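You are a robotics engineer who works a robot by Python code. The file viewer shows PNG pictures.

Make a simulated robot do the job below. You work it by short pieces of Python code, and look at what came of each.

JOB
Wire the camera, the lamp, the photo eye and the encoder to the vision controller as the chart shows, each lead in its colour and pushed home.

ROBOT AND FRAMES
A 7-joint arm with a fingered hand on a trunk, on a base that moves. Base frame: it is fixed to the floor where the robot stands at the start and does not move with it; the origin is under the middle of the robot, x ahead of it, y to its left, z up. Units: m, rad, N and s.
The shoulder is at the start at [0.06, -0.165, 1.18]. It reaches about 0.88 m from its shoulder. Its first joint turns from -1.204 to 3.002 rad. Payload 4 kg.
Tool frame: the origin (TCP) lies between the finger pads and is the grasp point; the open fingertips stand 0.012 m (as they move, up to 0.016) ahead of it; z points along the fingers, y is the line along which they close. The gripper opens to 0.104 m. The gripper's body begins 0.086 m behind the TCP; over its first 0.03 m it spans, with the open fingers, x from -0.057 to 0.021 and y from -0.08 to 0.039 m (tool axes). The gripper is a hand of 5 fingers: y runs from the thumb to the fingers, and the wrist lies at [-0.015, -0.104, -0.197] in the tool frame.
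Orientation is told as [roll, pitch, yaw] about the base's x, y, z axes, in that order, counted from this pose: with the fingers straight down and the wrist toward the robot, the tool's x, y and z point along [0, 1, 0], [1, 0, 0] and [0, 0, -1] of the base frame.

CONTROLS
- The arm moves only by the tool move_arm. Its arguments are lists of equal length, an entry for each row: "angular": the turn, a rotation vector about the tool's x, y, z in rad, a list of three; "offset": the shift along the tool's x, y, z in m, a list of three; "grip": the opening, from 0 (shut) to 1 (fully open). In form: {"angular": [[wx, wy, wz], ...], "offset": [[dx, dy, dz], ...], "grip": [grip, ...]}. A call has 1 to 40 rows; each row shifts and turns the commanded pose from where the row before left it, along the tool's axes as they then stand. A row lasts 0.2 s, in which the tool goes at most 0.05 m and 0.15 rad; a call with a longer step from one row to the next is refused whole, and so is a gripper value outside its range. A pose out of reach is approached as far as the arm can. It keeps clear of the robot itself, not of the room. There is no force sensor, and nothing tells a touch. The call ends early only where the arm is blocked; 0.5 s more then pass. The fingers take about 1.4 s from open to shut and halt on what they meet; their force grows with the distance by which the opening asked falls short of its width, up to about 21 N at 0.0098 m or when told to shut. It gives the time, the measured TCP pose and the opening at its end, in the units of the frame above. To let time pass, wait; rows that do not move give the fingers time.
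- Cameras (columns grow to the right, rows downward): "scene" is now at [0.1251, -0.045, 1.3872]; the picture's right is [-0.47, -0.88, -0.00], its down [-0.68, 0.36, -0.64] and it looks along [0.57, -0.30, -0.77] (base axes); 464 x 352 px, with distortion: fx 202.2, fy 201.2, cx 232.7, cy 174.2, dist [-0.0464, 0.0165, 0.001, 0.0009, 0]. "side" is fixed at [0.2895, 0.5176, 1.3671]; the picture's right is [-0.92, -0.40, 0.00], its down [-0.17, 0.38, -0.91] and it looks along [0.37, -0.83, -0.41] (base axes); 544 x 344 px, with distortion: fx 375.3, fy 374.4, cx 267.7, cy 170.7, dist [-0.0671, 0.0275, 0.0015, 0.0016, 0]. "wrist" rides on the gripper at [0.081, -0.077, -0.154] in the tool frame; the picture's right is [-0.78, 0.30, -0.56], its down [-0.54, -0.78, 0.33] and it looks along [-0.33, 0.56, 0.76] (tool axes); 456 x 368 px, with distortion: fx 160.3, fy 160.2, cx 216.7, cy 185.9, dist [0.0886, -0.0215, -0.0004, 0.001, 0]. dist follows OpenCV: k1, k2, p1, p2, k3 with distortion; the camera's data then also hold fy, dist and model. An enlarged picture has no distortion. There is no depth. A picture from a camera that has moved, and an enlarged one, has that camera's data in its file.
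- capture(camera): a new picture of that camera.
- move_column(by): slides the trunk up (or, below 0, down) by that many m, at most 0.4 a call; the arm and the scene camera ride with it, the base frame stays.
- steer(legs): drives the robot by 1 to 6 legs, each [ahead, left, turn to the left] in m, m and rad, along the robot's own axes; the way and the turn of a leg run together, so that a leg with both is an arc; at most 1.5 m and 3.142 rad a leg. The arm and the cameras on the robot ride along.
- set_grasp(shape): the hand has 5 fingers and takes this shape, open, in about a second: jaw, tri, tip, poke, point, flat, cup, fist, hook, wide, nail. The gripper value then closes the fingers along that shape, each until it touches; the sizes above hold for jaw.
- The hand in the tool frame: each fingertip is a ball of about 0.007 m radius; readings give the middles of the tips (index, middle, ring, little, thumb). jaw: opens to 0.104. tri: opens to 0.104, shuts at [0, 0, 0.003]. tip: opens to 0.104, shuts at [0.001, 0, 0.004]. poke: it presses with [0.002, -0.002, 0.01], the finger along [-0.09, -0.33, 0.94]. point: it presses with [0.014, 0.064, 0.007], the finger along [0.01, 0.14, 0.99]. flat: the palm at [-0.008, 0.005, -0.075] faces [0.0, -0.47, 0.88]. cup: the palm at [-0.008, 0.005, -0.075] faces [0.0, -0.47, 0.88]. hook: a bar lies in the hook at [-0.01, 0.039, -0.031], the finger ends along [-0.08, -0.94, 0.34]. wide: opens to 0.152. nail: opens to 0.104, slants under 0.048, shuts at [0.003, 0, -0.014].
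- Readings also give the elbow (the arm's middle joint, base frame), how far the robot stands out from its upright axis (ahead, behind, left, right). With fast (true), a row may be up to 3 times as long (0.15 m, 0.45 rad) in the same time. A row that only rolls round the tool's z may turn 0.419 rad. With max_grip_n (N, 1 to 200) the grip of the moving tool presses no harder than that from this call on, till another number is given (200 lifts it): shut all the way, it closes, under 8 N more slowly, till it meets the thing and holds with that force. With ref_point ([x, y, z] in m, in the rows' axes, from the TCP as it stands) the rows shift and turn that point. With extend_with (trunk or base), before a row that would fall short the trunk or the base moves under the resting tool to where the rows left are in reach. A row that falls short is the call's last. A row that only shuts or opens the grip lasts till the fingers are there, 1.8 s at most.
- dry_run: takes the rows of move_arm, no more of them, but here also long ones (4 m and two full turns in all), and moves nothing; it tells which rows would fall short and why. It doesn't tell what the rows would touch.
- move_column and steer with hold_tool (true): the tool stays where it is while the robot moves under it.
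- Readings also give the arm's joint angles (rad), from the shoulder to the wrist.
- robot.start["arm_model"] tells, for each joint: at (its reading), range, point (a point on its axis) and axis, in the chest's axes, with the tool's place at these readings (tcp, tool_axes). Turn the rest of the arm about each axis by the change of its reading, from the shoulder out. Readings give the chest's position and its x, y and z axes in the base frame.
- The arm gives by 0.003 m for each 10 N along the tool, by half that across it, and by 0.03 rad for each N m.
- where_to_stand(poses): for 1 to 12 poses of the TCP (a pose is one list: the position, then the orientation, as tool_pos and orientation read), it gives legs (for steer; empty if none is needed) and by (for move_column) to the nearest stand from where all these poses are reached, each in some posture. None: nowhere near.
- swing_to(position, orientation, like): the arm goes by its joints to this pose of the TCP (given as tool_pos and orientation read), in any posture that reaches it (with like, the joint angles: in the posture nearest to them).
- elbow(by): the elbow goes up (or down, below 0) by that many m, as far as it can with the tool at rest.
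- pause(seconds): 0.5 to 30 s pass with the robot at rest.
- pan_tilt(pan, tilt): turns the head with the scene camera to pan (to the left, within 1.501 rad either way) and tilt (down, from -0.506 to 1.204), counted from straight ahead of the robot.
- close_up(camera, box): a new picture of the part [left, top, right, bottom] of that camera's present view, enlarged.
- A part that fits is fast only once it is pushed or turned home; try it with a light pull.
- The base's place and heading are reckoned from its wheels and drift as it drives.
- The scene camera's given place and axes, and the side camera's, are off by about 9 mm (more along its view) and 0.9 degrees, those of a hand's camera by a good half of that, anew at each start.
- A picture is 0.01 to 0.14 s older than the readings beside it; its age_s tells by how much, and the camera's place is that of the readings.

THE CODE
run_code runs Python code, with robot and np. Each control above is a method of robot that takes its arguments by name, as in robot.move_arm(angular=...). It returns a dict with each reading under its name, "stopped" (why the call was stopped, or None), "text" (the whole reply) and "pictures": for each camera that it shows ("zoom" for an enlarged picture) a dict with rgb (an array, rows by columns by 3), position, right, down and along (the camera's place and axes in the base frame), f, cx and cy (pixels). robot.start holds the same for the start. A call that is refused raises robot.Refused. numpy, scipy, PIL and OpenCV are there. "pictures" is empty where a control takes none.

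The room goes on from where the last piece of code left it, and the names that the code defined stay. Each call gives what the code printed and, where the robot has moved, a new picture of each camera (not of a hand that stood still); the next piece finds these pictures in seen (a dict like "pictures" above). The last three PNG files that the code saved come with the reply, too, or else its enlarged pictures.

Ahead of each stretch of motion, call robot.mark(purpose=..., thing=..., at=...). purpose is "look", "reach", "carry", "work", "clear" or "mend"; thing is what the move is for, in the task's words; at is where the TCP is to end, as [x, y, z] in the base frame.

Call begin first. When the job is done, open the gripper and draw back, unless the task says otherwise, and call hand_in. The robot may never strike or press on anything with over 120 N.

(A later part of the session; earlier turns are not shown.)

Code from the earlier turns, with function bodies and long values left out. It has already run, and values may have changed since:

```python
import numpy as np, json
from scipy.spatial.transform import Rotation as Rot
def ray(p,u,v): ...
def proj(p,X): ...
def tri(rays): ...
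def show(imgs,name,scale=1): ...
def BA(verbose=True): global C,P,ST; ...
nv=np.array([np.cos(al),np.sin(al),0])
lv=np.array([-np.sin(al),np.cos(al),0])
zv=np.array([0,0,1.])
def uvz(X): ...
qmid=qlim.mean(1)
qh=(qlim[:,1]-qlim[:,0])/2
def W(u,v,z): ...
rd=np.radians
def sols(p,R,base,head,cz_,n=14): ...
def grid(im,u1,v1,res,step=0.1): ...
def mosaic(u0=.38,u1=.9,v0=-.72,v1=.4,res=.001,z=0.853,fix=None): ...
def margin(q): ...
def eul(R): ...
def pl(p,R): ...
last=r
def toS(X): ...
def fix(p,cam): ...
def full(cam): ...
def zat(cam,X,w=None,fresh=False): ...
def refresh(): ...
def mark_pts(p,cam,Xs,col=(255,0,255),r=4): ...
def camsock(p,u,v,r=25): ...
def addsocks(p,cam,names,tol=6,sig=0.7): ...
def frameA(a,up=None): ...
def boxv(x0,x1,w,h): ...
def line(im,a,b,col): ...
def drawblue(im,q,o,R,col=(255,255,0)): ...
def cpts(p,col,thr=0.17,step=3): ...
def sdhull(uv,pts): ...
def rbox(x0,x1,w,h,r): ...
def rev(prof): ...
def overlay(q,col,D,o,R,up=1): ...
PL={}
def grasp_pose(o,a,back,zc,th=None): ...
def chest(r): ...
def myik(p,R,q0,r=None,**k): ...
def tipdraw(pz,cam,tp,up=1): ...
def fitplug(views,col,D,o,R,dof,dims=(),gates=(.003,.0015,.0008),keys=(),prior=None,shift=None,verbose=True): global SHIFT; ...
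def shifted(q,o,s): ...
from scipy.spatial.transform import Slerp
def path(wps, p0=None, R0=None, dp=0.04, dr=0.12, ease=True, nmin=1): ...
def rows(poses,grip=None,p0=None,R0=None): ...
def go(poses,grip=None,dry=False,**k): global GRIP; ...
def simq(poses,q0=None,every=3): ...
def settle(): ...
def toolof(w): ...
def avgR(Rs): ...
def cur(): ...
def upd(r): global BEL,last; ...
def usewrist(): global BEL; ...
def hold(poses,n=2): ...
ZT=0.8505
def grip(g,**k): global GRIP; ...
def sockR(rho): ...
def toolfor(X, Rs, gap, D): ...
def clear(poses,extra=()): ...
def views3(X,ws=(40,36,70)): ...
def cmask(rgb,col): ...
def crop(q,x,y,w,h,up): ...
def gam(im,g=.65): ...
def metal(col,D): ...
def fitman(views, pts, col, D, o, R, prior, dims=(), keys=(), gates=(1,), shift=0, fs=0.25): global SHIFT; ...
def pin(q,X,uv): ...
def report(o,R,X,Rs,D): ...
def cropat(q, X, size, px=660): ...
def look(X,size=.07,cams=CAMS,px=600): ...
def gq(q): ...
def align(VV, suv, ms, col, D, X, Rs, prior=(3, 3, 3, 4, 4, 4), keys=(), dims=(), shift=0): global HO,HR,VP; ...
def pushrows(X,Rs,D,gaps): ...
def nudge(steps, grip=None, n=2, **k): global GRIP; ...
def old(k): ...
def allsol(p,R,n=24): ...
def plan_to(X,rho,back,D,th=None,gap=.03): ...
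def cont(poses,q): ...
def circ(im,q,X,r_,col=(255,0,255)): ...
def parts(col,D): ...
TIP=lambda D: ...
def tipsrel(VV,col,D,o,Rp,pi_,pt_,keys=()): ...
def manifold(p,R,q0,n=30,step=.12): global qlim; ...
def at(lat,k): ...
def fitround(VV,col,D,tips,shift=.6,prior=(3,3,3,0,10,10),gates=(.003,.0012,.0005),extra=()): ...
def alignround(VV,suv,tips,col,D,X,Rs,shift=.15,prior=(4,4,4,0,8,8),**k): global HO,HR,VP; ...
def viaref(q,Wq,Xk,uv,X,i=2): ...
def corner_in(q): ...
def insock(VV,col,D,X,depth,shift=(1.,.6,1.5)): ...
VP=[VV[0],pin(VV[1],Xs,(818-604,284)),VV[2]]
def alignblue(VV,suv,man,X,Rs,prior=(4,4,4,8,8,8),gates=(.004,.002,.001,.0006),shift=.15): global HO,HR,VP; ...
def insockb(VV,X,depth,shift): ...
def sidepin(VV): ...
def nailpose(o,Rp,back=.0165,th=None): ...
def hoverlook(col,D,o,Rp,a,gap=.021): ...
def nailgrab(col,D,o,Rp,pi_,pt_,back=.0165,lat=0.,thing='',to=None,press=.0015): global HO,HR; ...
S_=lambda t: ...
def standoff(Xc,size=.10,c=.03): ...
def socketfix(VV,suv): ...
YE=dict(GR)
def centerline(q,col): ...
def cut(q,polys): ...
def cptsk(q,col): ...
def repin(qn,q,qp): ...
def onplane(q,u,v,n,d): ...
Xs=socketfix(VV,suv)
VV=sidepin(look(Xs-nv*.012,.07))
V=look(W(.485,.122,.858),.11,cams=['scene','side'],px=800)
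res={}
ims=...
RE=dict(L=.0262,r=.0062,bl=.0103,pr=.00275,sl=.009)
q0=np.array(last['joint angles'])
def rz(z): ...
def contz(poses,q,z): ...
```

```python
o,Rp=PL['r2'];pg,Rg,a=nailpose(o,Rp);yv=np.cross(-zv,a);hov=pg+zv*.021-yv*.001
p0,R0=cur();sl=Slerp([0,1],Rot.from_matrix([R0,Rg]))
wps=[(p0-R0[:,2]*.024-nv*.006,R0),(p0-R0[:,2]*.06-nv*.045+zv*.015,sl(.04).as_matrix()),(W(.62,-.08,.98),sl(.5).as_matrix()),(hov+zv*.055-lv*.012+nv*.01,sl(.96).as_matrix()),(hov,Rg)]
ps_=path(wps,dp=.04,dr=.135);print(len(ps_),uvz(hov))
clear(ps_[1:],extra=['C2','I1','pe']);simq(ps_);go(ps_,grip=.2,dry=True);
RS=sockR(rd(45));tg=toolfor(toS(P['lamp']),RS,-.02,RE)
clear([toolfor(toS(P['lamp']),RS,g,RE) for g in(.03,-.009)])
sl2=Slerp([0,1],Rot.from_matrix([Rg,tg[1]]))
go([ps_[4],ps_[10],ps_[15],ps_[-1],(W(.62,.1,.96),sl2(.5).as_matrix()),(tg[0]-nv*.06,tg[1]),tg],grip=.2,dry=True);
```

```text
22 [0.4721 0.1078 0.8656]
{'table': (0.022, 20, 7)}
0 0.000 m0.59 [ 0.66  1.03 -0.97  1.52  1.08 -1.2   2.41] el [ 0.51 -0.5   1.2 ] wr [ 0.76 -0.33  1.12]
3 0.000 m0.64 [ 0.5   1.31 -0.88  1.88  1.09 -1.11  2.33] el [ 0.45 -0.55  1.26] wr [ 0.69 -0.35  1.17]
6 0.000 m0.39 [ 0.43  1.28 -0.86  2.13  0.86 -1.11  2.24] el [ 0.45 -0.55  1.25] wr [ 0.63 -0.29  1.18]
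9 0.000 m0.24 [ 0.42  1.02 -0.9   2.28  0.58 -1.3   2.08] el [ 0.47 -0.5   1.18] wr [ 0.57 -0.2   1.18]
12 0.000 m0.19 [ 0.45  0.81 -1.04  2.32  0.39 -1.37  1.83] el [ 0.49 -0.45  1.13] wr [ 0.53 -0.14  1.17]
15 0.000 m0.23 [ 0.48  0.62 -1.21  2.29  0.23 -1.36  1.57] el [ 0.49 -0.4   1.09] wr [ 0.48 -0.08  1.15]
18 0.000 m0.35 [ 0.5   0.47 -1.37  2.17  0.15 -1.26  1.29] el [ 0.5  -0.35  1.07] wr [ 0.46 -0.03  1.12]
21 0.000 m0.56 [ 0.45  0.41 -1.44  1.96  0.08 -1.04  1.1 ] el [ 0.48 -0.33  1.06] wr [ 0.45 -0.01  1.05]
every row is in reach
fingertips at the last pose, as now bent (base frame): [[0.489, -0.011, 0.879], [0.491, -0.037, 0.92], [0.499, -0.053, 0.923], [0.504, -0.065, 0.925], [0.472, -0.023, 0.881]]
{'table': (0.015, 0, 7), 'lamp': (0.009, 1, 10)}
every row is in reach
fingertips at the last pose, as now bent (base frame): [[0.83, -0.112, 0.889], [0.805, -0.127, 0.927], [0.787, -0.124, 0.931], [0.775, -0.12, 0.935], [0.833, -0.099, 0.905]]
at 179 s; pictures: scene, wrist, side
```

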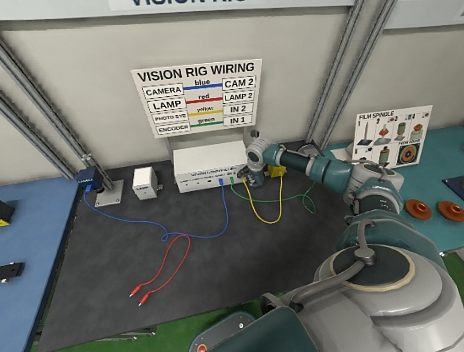

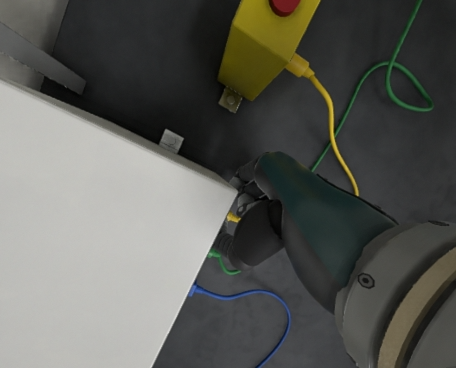

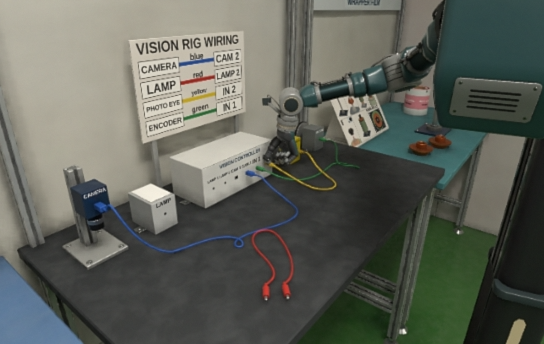

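```python
robot.mark(purpose='clear',thing='yellow plug in IN 2',at=[float(x) for x in ps_[3][0]])
r=robot.move_arm(angular=[[0,0,0]],offset=[[0,0,0]],grip=[.24]);GRIP=.24;upd(r)
go(ps_[:4],grip=.24)
V=look(Xs-nv*.012,.07);show([gam(q['rgb']) for q in V],'b.png')
robot.mark(purpose='reach',thing='red plug (for the lamp)',at=[float(x) for x in pg])
ps_=path(wps[2:],dp=.04,dr=.135)
go(hold(ps_,1),grip=.175)
VV=hoverlook('red',RE,o,Rp,a)
```

```text
t=180.3 stopped: None tcp(uvz) [ 0.8232 -0.274   0.8905] gap 0.0254 q [0.691, 0.977, -1.012, 1.457, 1.065, -1.182, 2.416] chest z 1.3451
t=181.6 stopped: None tcp(uvz) [ 0.7465 -0.3076  0.9594] gap 0.0254 q [0.572, 1.321, -0.967, 1.878, 1.096, -1.094, 2.339] chest z 1.3452
   err mm [-1.9 -1.   0.6] rad [-0.001  -0.0008  0.003 ]
t=185.6 stopped: None tcp(uvz) [0.473  0.1076 0.8662] gap 0.0178 q [0.707, 0.405, -1.705, 1.95, 0.101, -1.018, 1.379] chest z 1.3452
   err mm [ 0.8 -0.4  0.5] rad [0.     0.0009 0.0003]
at 186 s; pictures: scene, wrist, side, b.png, a.png
```

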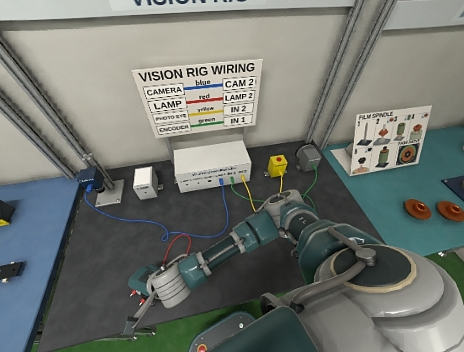

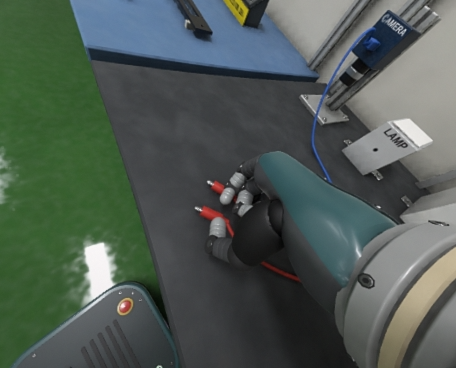

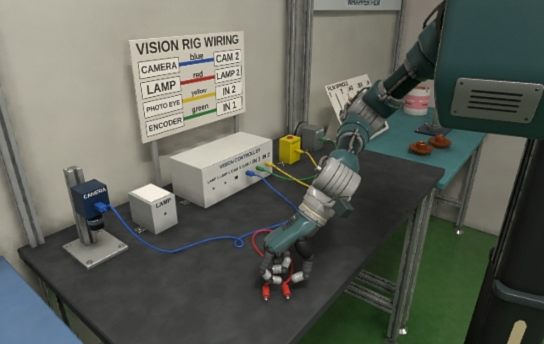

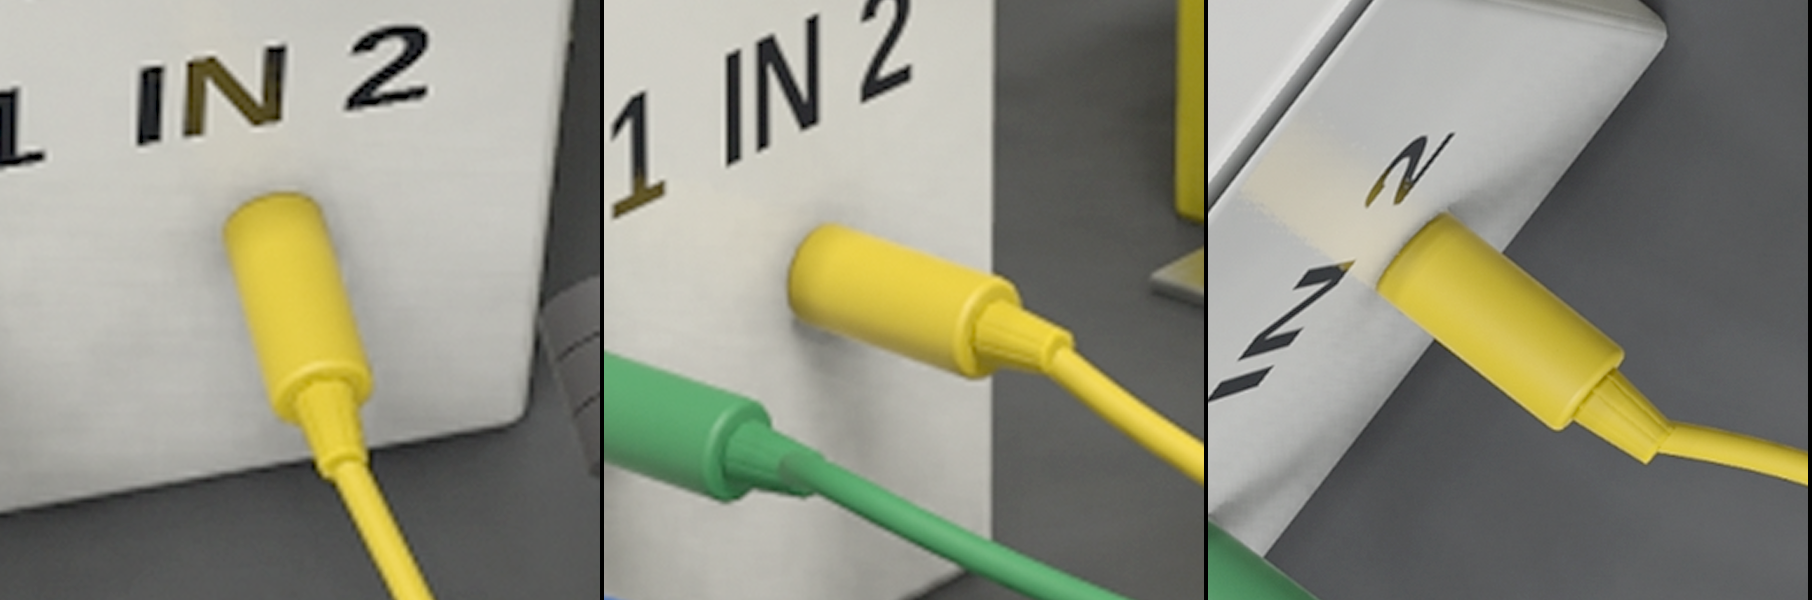

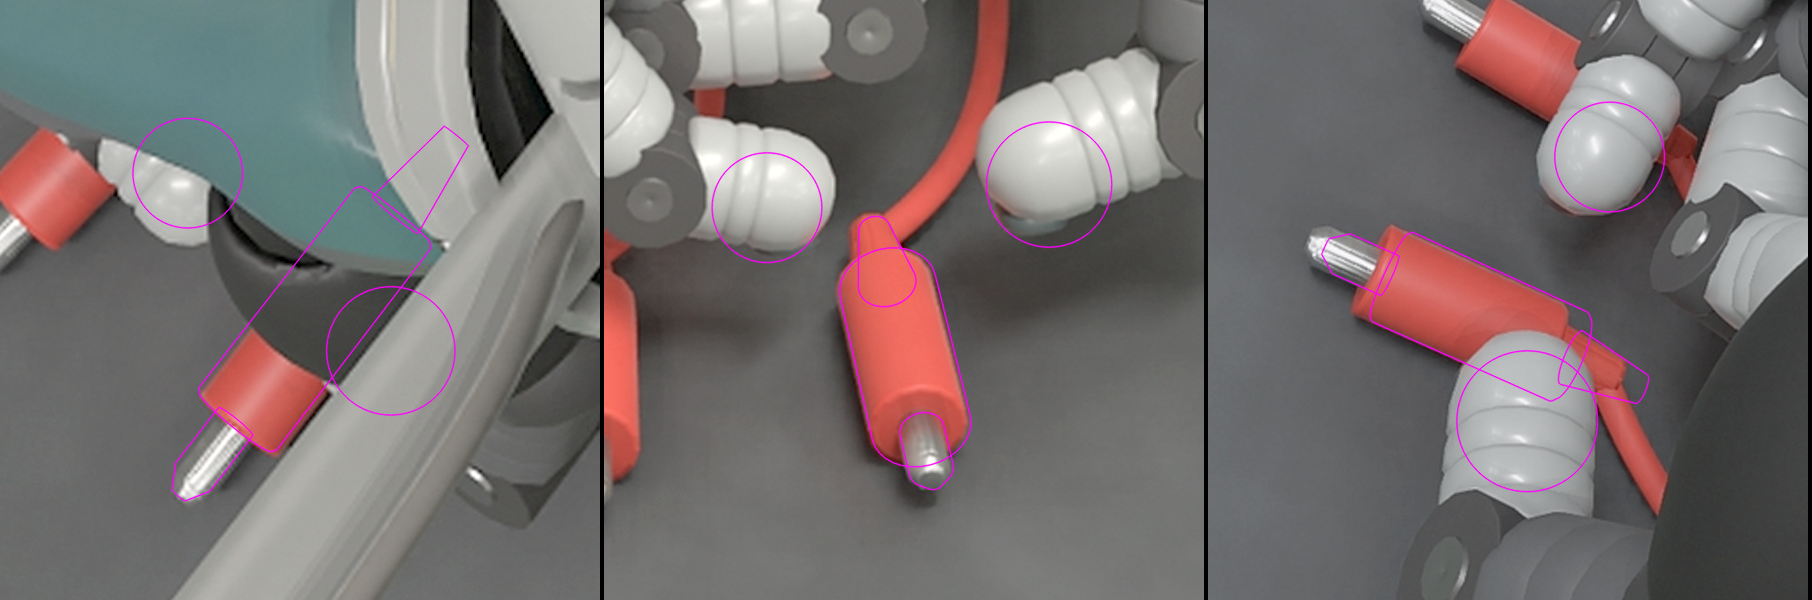

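```python
pi_=[None,(777,192),(1596,158)];pt_=[None,(1043,155),(1524,405)]
o2,R2,(Xi,Xt)=tipsrel(VV,'red',RE,o,Rp,pi_,pt_,keys=[(0,TIP,180,497,.3),(1,TIP,930-604,478,.3),(2,TIP,1307-1208,241,.3)])
ims=[]
for q,s in zip(VV,SHIFT):
    q=shifted(q,o2,s);im=overlay(gq(q),'red',RE,o2,R2);circ(im,q,Xi,.007);circ(im,q,Xt,.0078);ims.append(im)
show(ims,'a.png');print(last['fingertips'],uvz(o2),uvz(o),np.degrees(np.arcsin(R2[2,0])))
```

```text
fit [(104, 0.19), (259, 0.24), (227, 0.21)] sd [0.3  0.32 0.54 0.44 0.26] shift [[1.1, -0.3], [-0.9, -0.5], [-1.4, -0.4]]
tip in plug frame mm [-17.8 -15.1  23.1] [0. 0.]
tip in plug frame mm [-17.6  18.3  25.4] [0.1 0.1]
[[0.0035, 0.0159, -0.0142], [-0.0095, -0.0041, -0.0472], [-0.0253, -0.0069, -0.0551], [-0.036, -0.0086, -0.0621], [0.0024, -0.0172, -0.0159]] [0.4611 0.1196 0.8598] [0.4619 0.1191 0.8593] -0.38495282353283555
at 186 s; pictures: a.png
```

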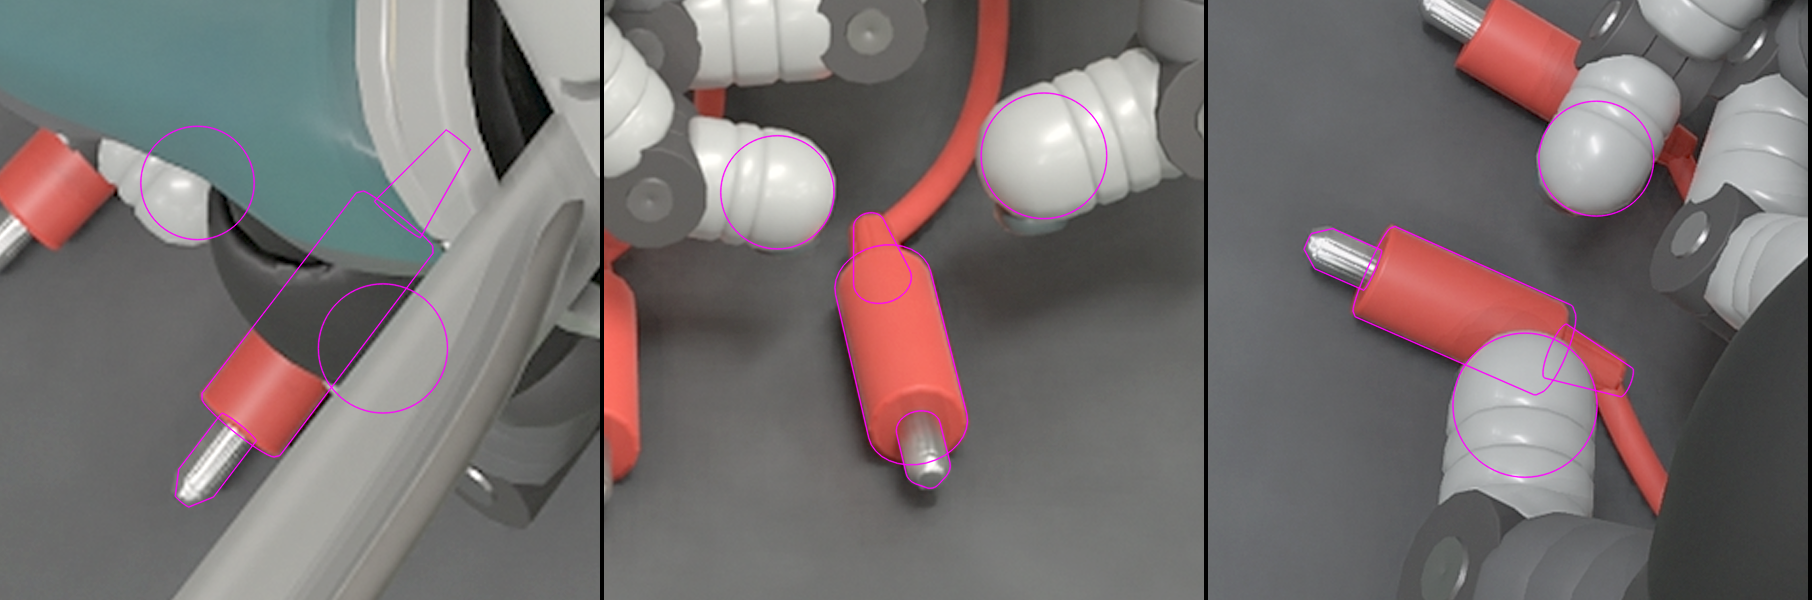

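```python
Xc=toS(P['lamp'])
VV=nailgrab('red',RE,o2,R2,pi_,pt_,back=.0172,lat=-.002,thing='red plug to the lamp',to=Xc-nv*.045,press=.001)
```

```text
fit [(104, 0.2), (258, 0.23), (225, 0.2)] sd [0.3  0.32 0.56 0.51 0.3 ] shift [[1.1, -0.3], [-0.8, -0.5], [-1.4, -0.4]]
tip in plug frame mm [-18.  -15.1  23.1] [0. 0.]
tip in plug frame mm [-17.8  18.3  25.5] [0.1 0.1]
move [ -0.5383  -0.0701 -23.0989]
t=186.7 stopped: None tcp(uvz) [0.4725 0.1092 0.8433] gap 0.0179 q [0.681, 0.393, -1.723, 1.88, 0.059, -0.958, 1.398] chest z 1.3454
t=187.4 stopped: None tcp(uvz) [0.4729 0.1091 0.8431] gap 0.0103 q [0.682, 0.393, -1.721, 1.878, 0.061, -0.958, 1.398] chest z 1.3454
   tips [0.0026, 0.0111, -0.0128] [0.0031, -0.0128, -0.015]
t=188.6 stopped: None tcp(uvz) [0.4733 0.1088 0.8649] gap 0.0074 q [0.703, 0.401, -1.703, 1.939, 0.096, -1.011, 1.381] chest z 1.3453
[0.0038, 0.0101, -0.0137] [0.0031, -0.0128, -0.015]
at 189 s; pictures: scene, wrist, side, a.png
```

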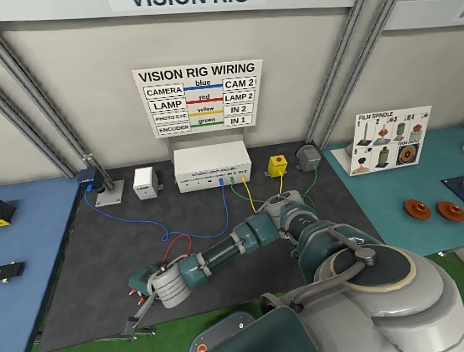

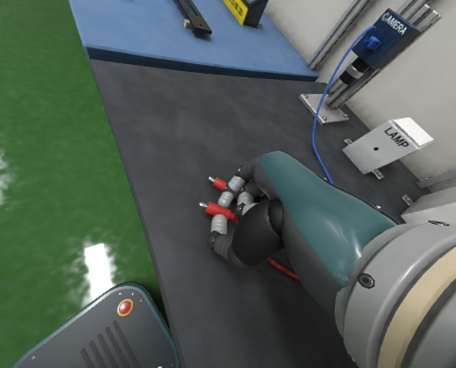

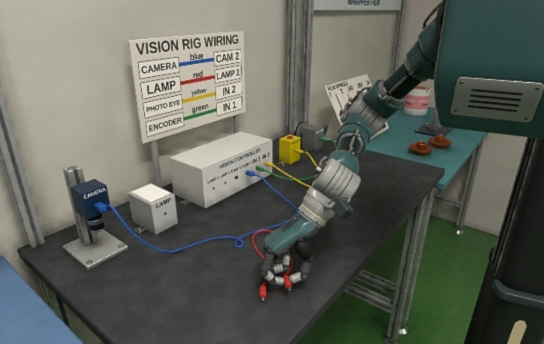

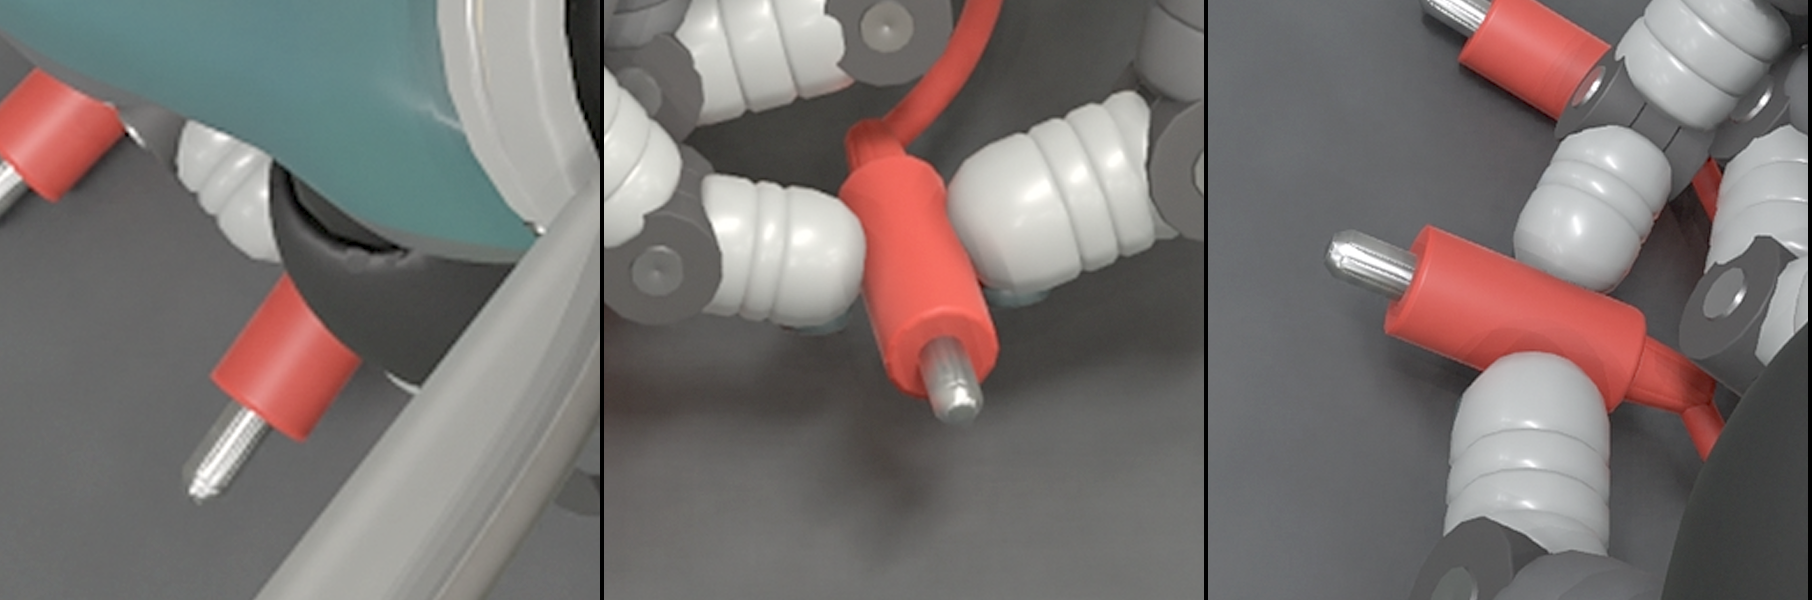

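```python
o,Rp,HO,HR=fitround(VV,'red',RE,[(194,496),(962,412),(1326,249)],gates=(.004,.002,.001,.0005))
RS=sockR(rd(45))
pt,Rt=toolfor(Xc,RS,.03,RE)
p0,R0=cur()
sl=Slerp([0,1],Rot.from_matrix([R0,Rt]))
wps=[(p0+zv*.05+nv*.01-lv*.01,sl(.06).as_matrix()),(W(.60,.06,.965),sl(.55).as_matrix()),(pt-nv*.05+zv*.04-lv*.005,sl(.97).as_matrix()),(pt+zv*.003,Rt)]
ps_=path(wps,dp=.035,dr=.125);print(len(ps_),uvz(pt))
clear(ps_,extra=['cam']);clear([toolfor(Xc,RS,-.0095,RE)],extra=['cam']);simq(ps_)
go(ps_+[toolfor(Xc,RS,0,RE),toolfor(Xc,RS,-.022,RE)],dry=True);
V0=look(Xc,.09,cams=['scene','side']);show([gam(q['rgb']) for q in V0],'b.png')
```

```text
fit [(135, 0.15), (222, 0.21), (292, 0.21)] sd [0.35 0.37 0.59 0.41 0.26] shift [[1.1, -0.1], [-0.4, -0.6], [-1.1, -0.7]]
in hand [ 0.0181 -0.003  -0.0104] axis [ 0.9643 -0.0638  0.2571] theta 14.9 yaw -3.7
23 [0.7841 0.1215 0.8838]
{'table': (0.016, 22, 7)}
{'table': (0.013, 0, 7), 'lamp': (0.008, 0, 10)}
0 0.000 m0.49 [ 0.67  0.43 -1.63  2.02  0.12 -1.08  1.37] el [ 0.53 -0.32  1.1 ] wr [ 0.45 -0.02  1.07]
3 0.000 m0.36 [ 0.55  0.48 -1.4   2.16  0.15 -1.27  1.5 ] el [ 0.51 -0.35  1.08] wr [ 0.46 -0.03  1.12]
6 0.000 m0.32 [ 0.44  0.49 -1.19  2.19  0.18 -1.4   1.68] el [ 0.48 -0.36  1.07] wr [ 0.48 -0.04  1.14]
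9 0.000 m0.35 [ 0.37  0.44 -1.01  2.16  0.21 -1.52  1.86] el [ 0.46 -0.35  1.06] wr [ 0.51 -0.04  1.15]
12 0.000 m0.36 [ 0.32  0.3  -0.85  2.06  0.19 -1.64  2.02] el [ 0.45 -0.31  1.04] wr [ 0.54 -0.02  1.16]
15 0.000 m0.29 [ 0.31  0.11 -0.7   1.88  0.11 -1.72  2.18] el [ 0.43 -0.25  1.03] wr [0.58 0.01 1.15]
18 0.000 m0.29 [ 0.36 -0.09 -0.54  1.62  0.03 -1.72  2.35] el [ 0.43 -0.18  1.04] wr [0.64 0.04 1.14]
21 0.000 m0.22 [ 0.51 -0.18 -0.4   1.23  0.03 -1.56  2.48] el [ 0.47 -0.14  1.06] wr [0.71 0.07 1.11]
22 0.000 m0.22 [ 0.55 -0.18 -0.39  1.14  0.04 -1.51  2.48] el [ 0.48 -0.14  1.07] wr [0.73 0.07 1.1 ]
every row is in reach
fingertips at the last pose, as now bent (base frame): [[0.835, -0.11, 0.885], [0.811, -0.12, 0.921], [0.794, -0.115, 0.927], [0.782, -0.112, 0.929], [0.84, -0.095, 0.903]]
at 189 s; pictures: scene, wrist, side, fit.png, b.png
```

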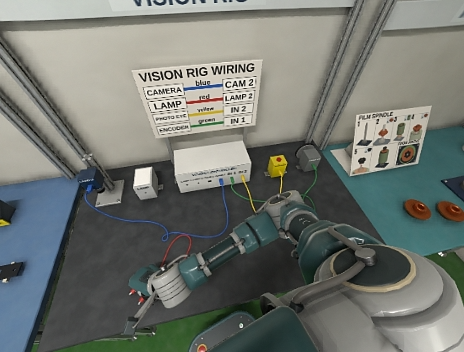

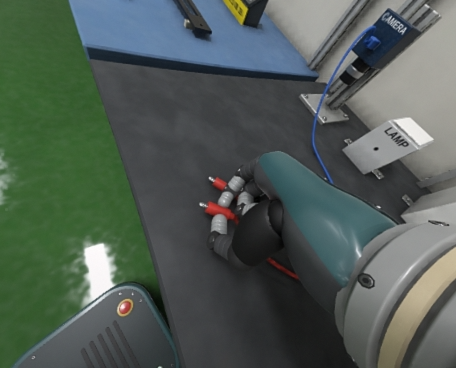

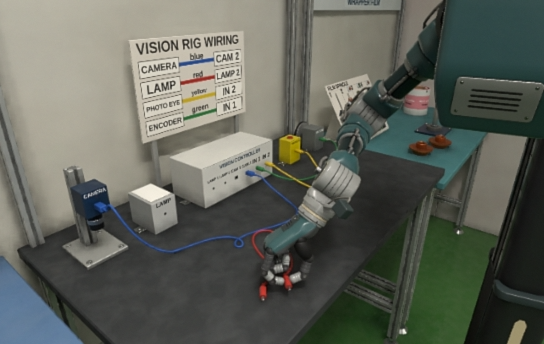

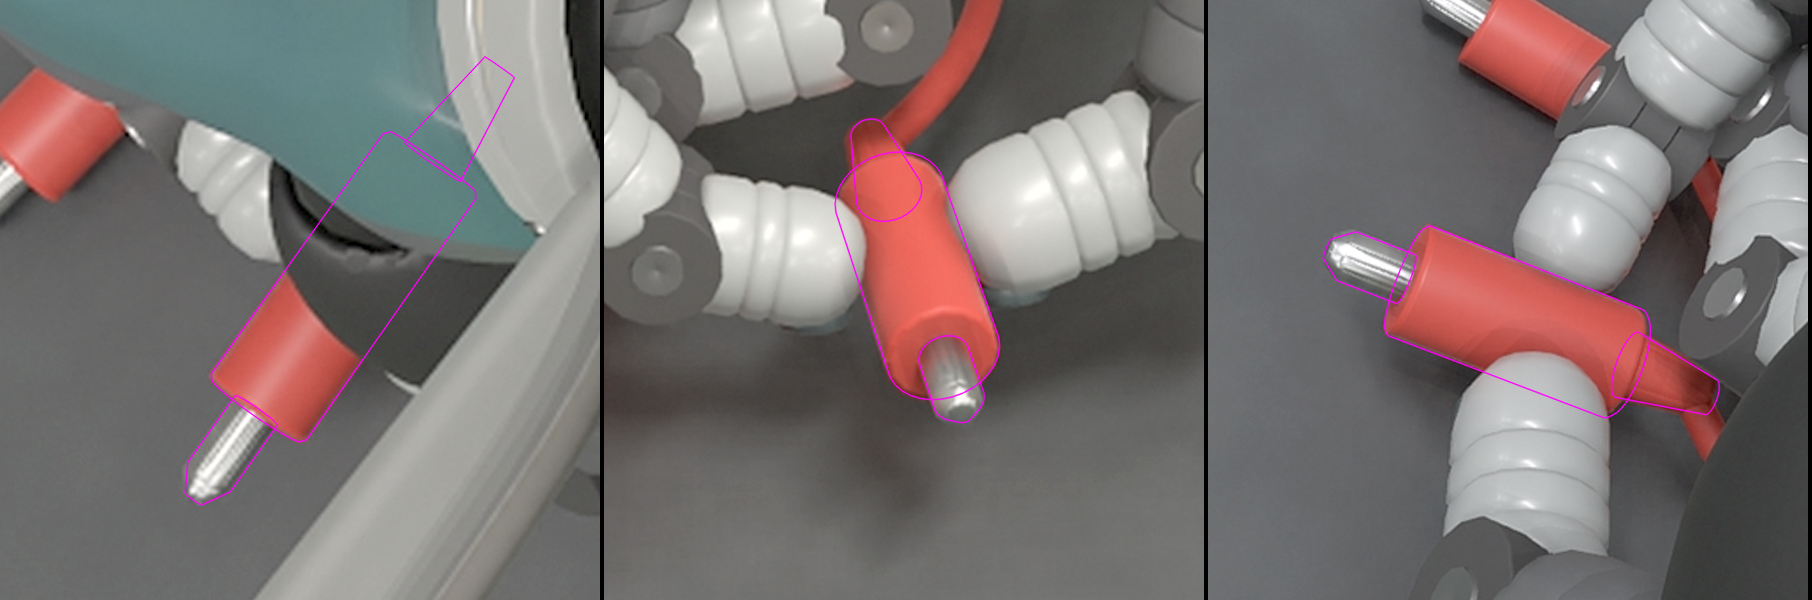

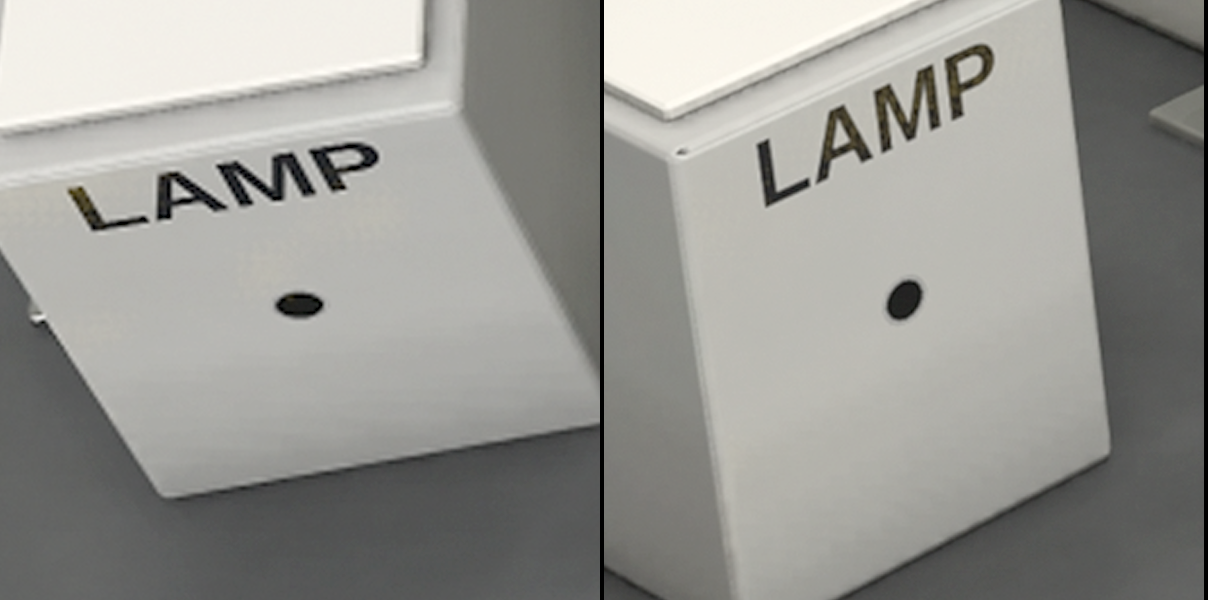

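```python
for q,A,B in[(V0[0],(180,495),(598,421)),(V0[1],(1100-604,462),(840-604,596))]:
    d=onplane(q,*A,zv,ZT)-onplane(q,*B,zv,ZT);print('lamp face skew deg',np.degrees(np.arctan((d@nv)/(d@lv))))
go(hold(ps_,1),max_grip_n=200)
VV=standoff(Xc)
```

```text
lamp face skew deg -0.4355143531483079
lamp face skew deg 0.5007085318214284
t=193.8 stopped: None tcp(uvz) [0.7823 0.1231 0.8859] gap 0.0057 q [0.682, 0.005, -0.773, 1.127, 0.389, -1.45, 2.724] chest z 1.3452
   err mm [-1.3  2.  -0.9] rad [ 0.0023 -0.0003  0.0039]
socket predicted [array([309.6, 153.1]), array([791.9, 241.5]), array([1336.1,  232.5])]
at 194 s; pictures: scene, wrist, side, a.png
```

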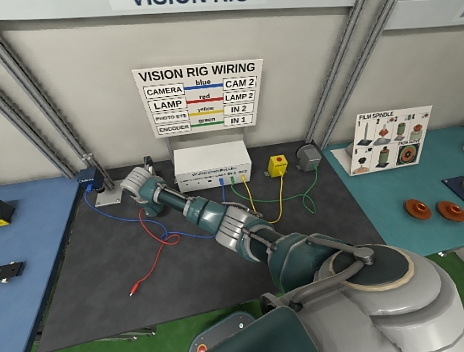

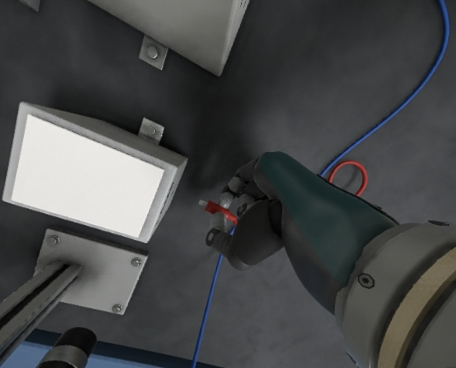

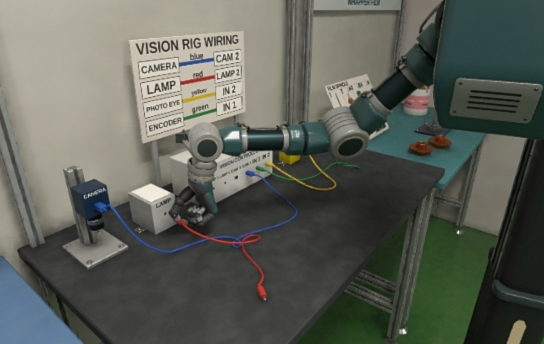

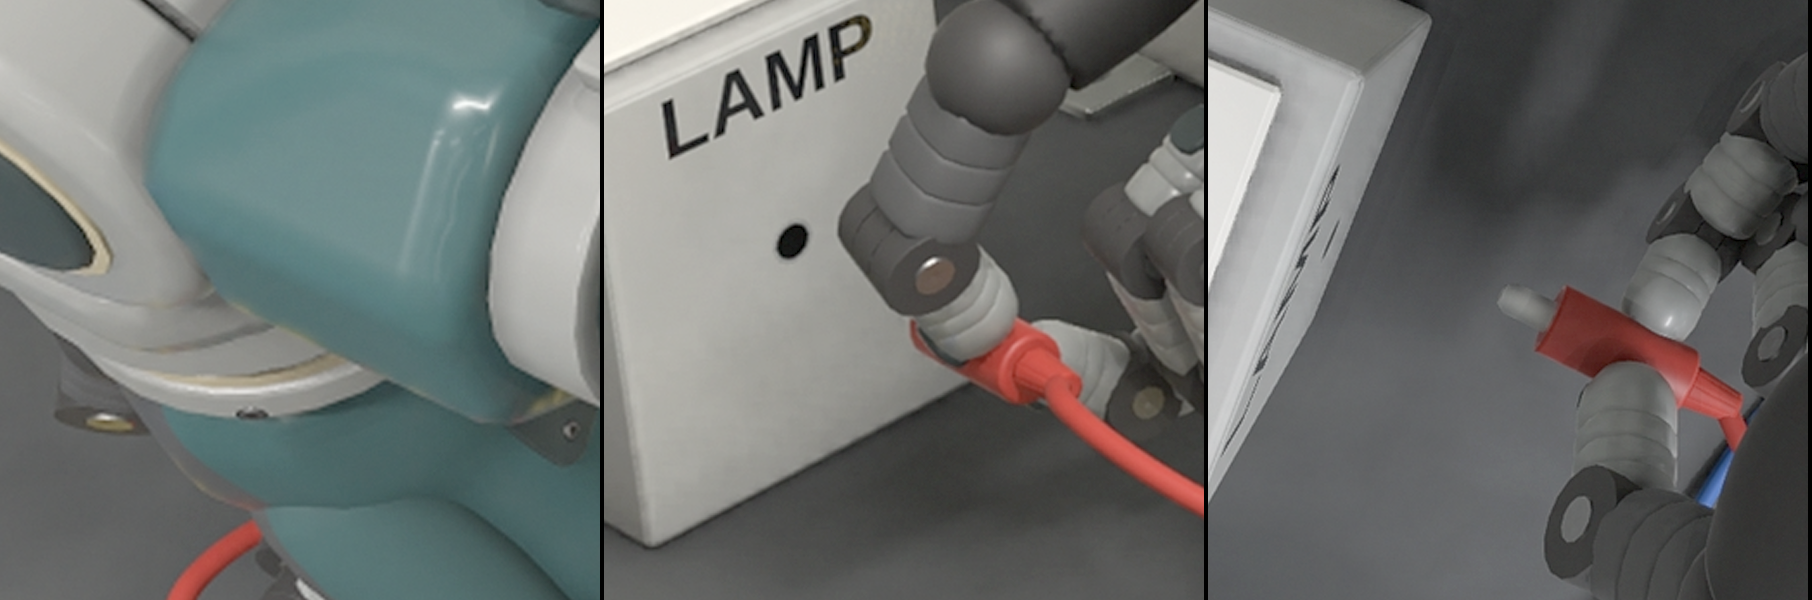

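```python
suv=[None,(792,241),(1331,240)]
VV[0]=dict(VV[0],rgb=np.zeros_like(VV[0]['rgb']))
socketfix(VV,suv)
Xs,e=tri([ray(V0[0],300,305),ray(VV[1],792-604,241),ray(VV[2],1331-1208,240)]);print(uvz(Xs),e)
o,Rp=alignround(VV,suv,[None,None,(1499,296)],'red',RE,Xs,RS,gates=(.005,.002,.001,.0005))
V=look(Xs+zv*.03,.11,cams=['wrist']);show([gam(V[0]['rgb'])],'b.png',1.5)
```

```text
socket [0.8379 0.1133 0.8963] [0.6 0.6]
[0.8378 0.1131 0.8958] [0.0007972697380053057, 0.00038357575110873243, 0.001011846438144727]
fit [(0, 0), (106, 0.19), (140, 0.27)] sd [0.17 0.21 0.21 0.44 0.4 ] shift [[0.0, 0.0], [0.0, 0.0], [-0.0, 0.0]]
in hand [ 0.0204  0.     -0.0096] axis [0.9747 0.0147 0.2232] theta 12.9 yaw 0.8
tip rel. socket (along,left,up) mm [-29.21  -1.74  -0.76] axis yaw/pitch deg [-4.4 -1.8] rot err [ 0.1  1.8 -4.4]
at 194 s; pictures: fit.png, b.png
```

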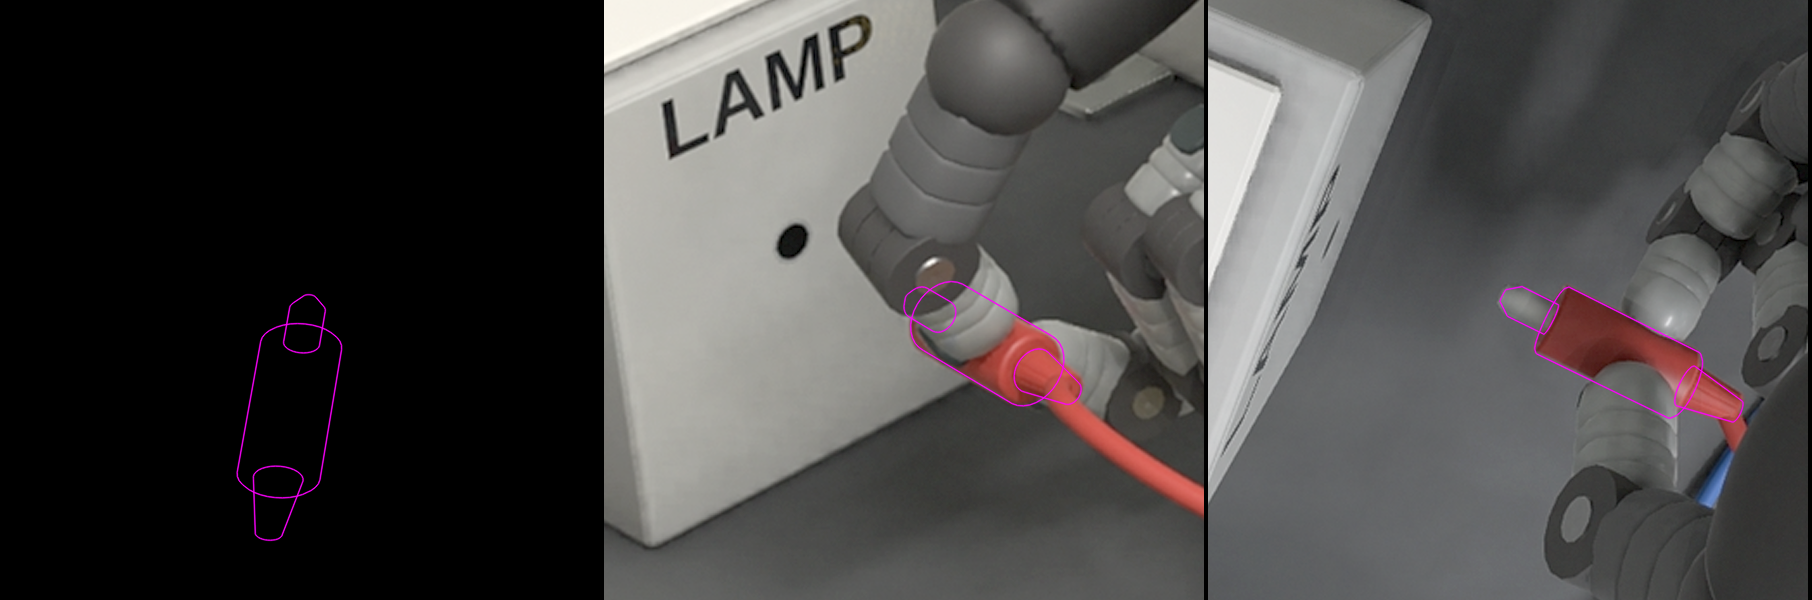

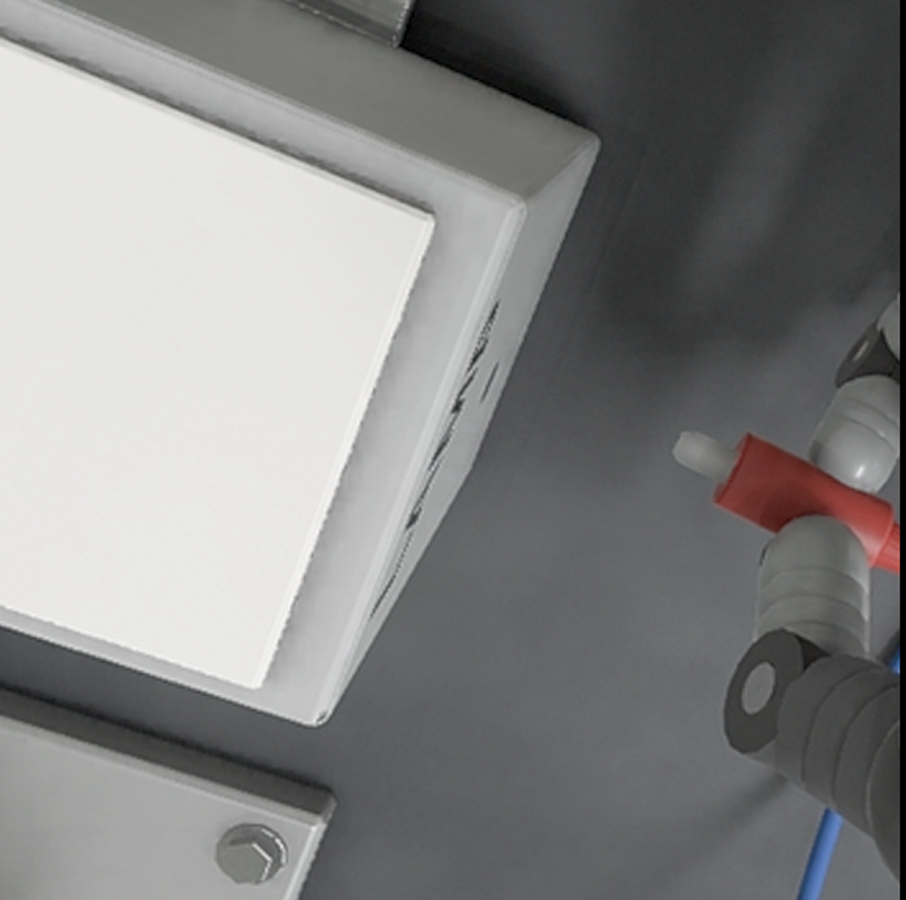

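```python
qk=repin(V[0],VV[2],VP[2]);qs=pin(V0[1],Xs,(904.5-604,299.5))
Xk2,e=tri([ray(qk,259/1.5,688/1.5),ray(qs,666-604,107)]);print(uvz(Xk2),e)
Xk2=onplane(qk,259/1.5,688/1.5,zv,Xk2[2]);Xk=onplane(qk,435/1.5,217/1.5,zv,Xk2[2]);print(uvz(Xk))
robot.mark(purpose='work',thing='red plug into the lamp',at=[float(x) for x in toolfor(Xs,RS,-RE['sl'],RE)[0]])
ps_=path([toolfor(Xs,RS,.0035,RE)],dp=.01,nmin=3);clear(ps_)
go(hold(ps_,2),max_grip_n=200)
VV=standoff(Xs,.08,.016)
V=look(Xs+zv*.03,.11,cams=['wrist']);show([gam(V[0]['rgb'])],'b.png',1.5);print(proj(V[0],np.array([Xk,Xk2]))*1.5)
```

```text
[0.8463 0.1427 0.9384] [2.300991161917328e-05, 2.300991161913271e-05]
[0.8467 0.0832 0.9384]
{'table': (0.014, 0, 7), 'lamp': (0.025, 3, 9)}
t=195.4 stopped: None tcp(uvz) [0.8089 0.1238 0.8855] gap 0.0062 q [0.735, -0.002, -0.77, 1.025, 0.41, -1.379, 2.611] chest z 1.3452
   err mm [ 1.7  0.6 -0.3] rad [-0.0009 -0.004  -0.004 ]
socket predicted [array([306.5, 202. ]), array([829.3, 261. ]), array([1400.2,  246.9])]
[[492.6662 223.2571]
 [258.8918 672.3764]]
at 195 s; pictures: scene, wrist, side, a.png, b.png
```

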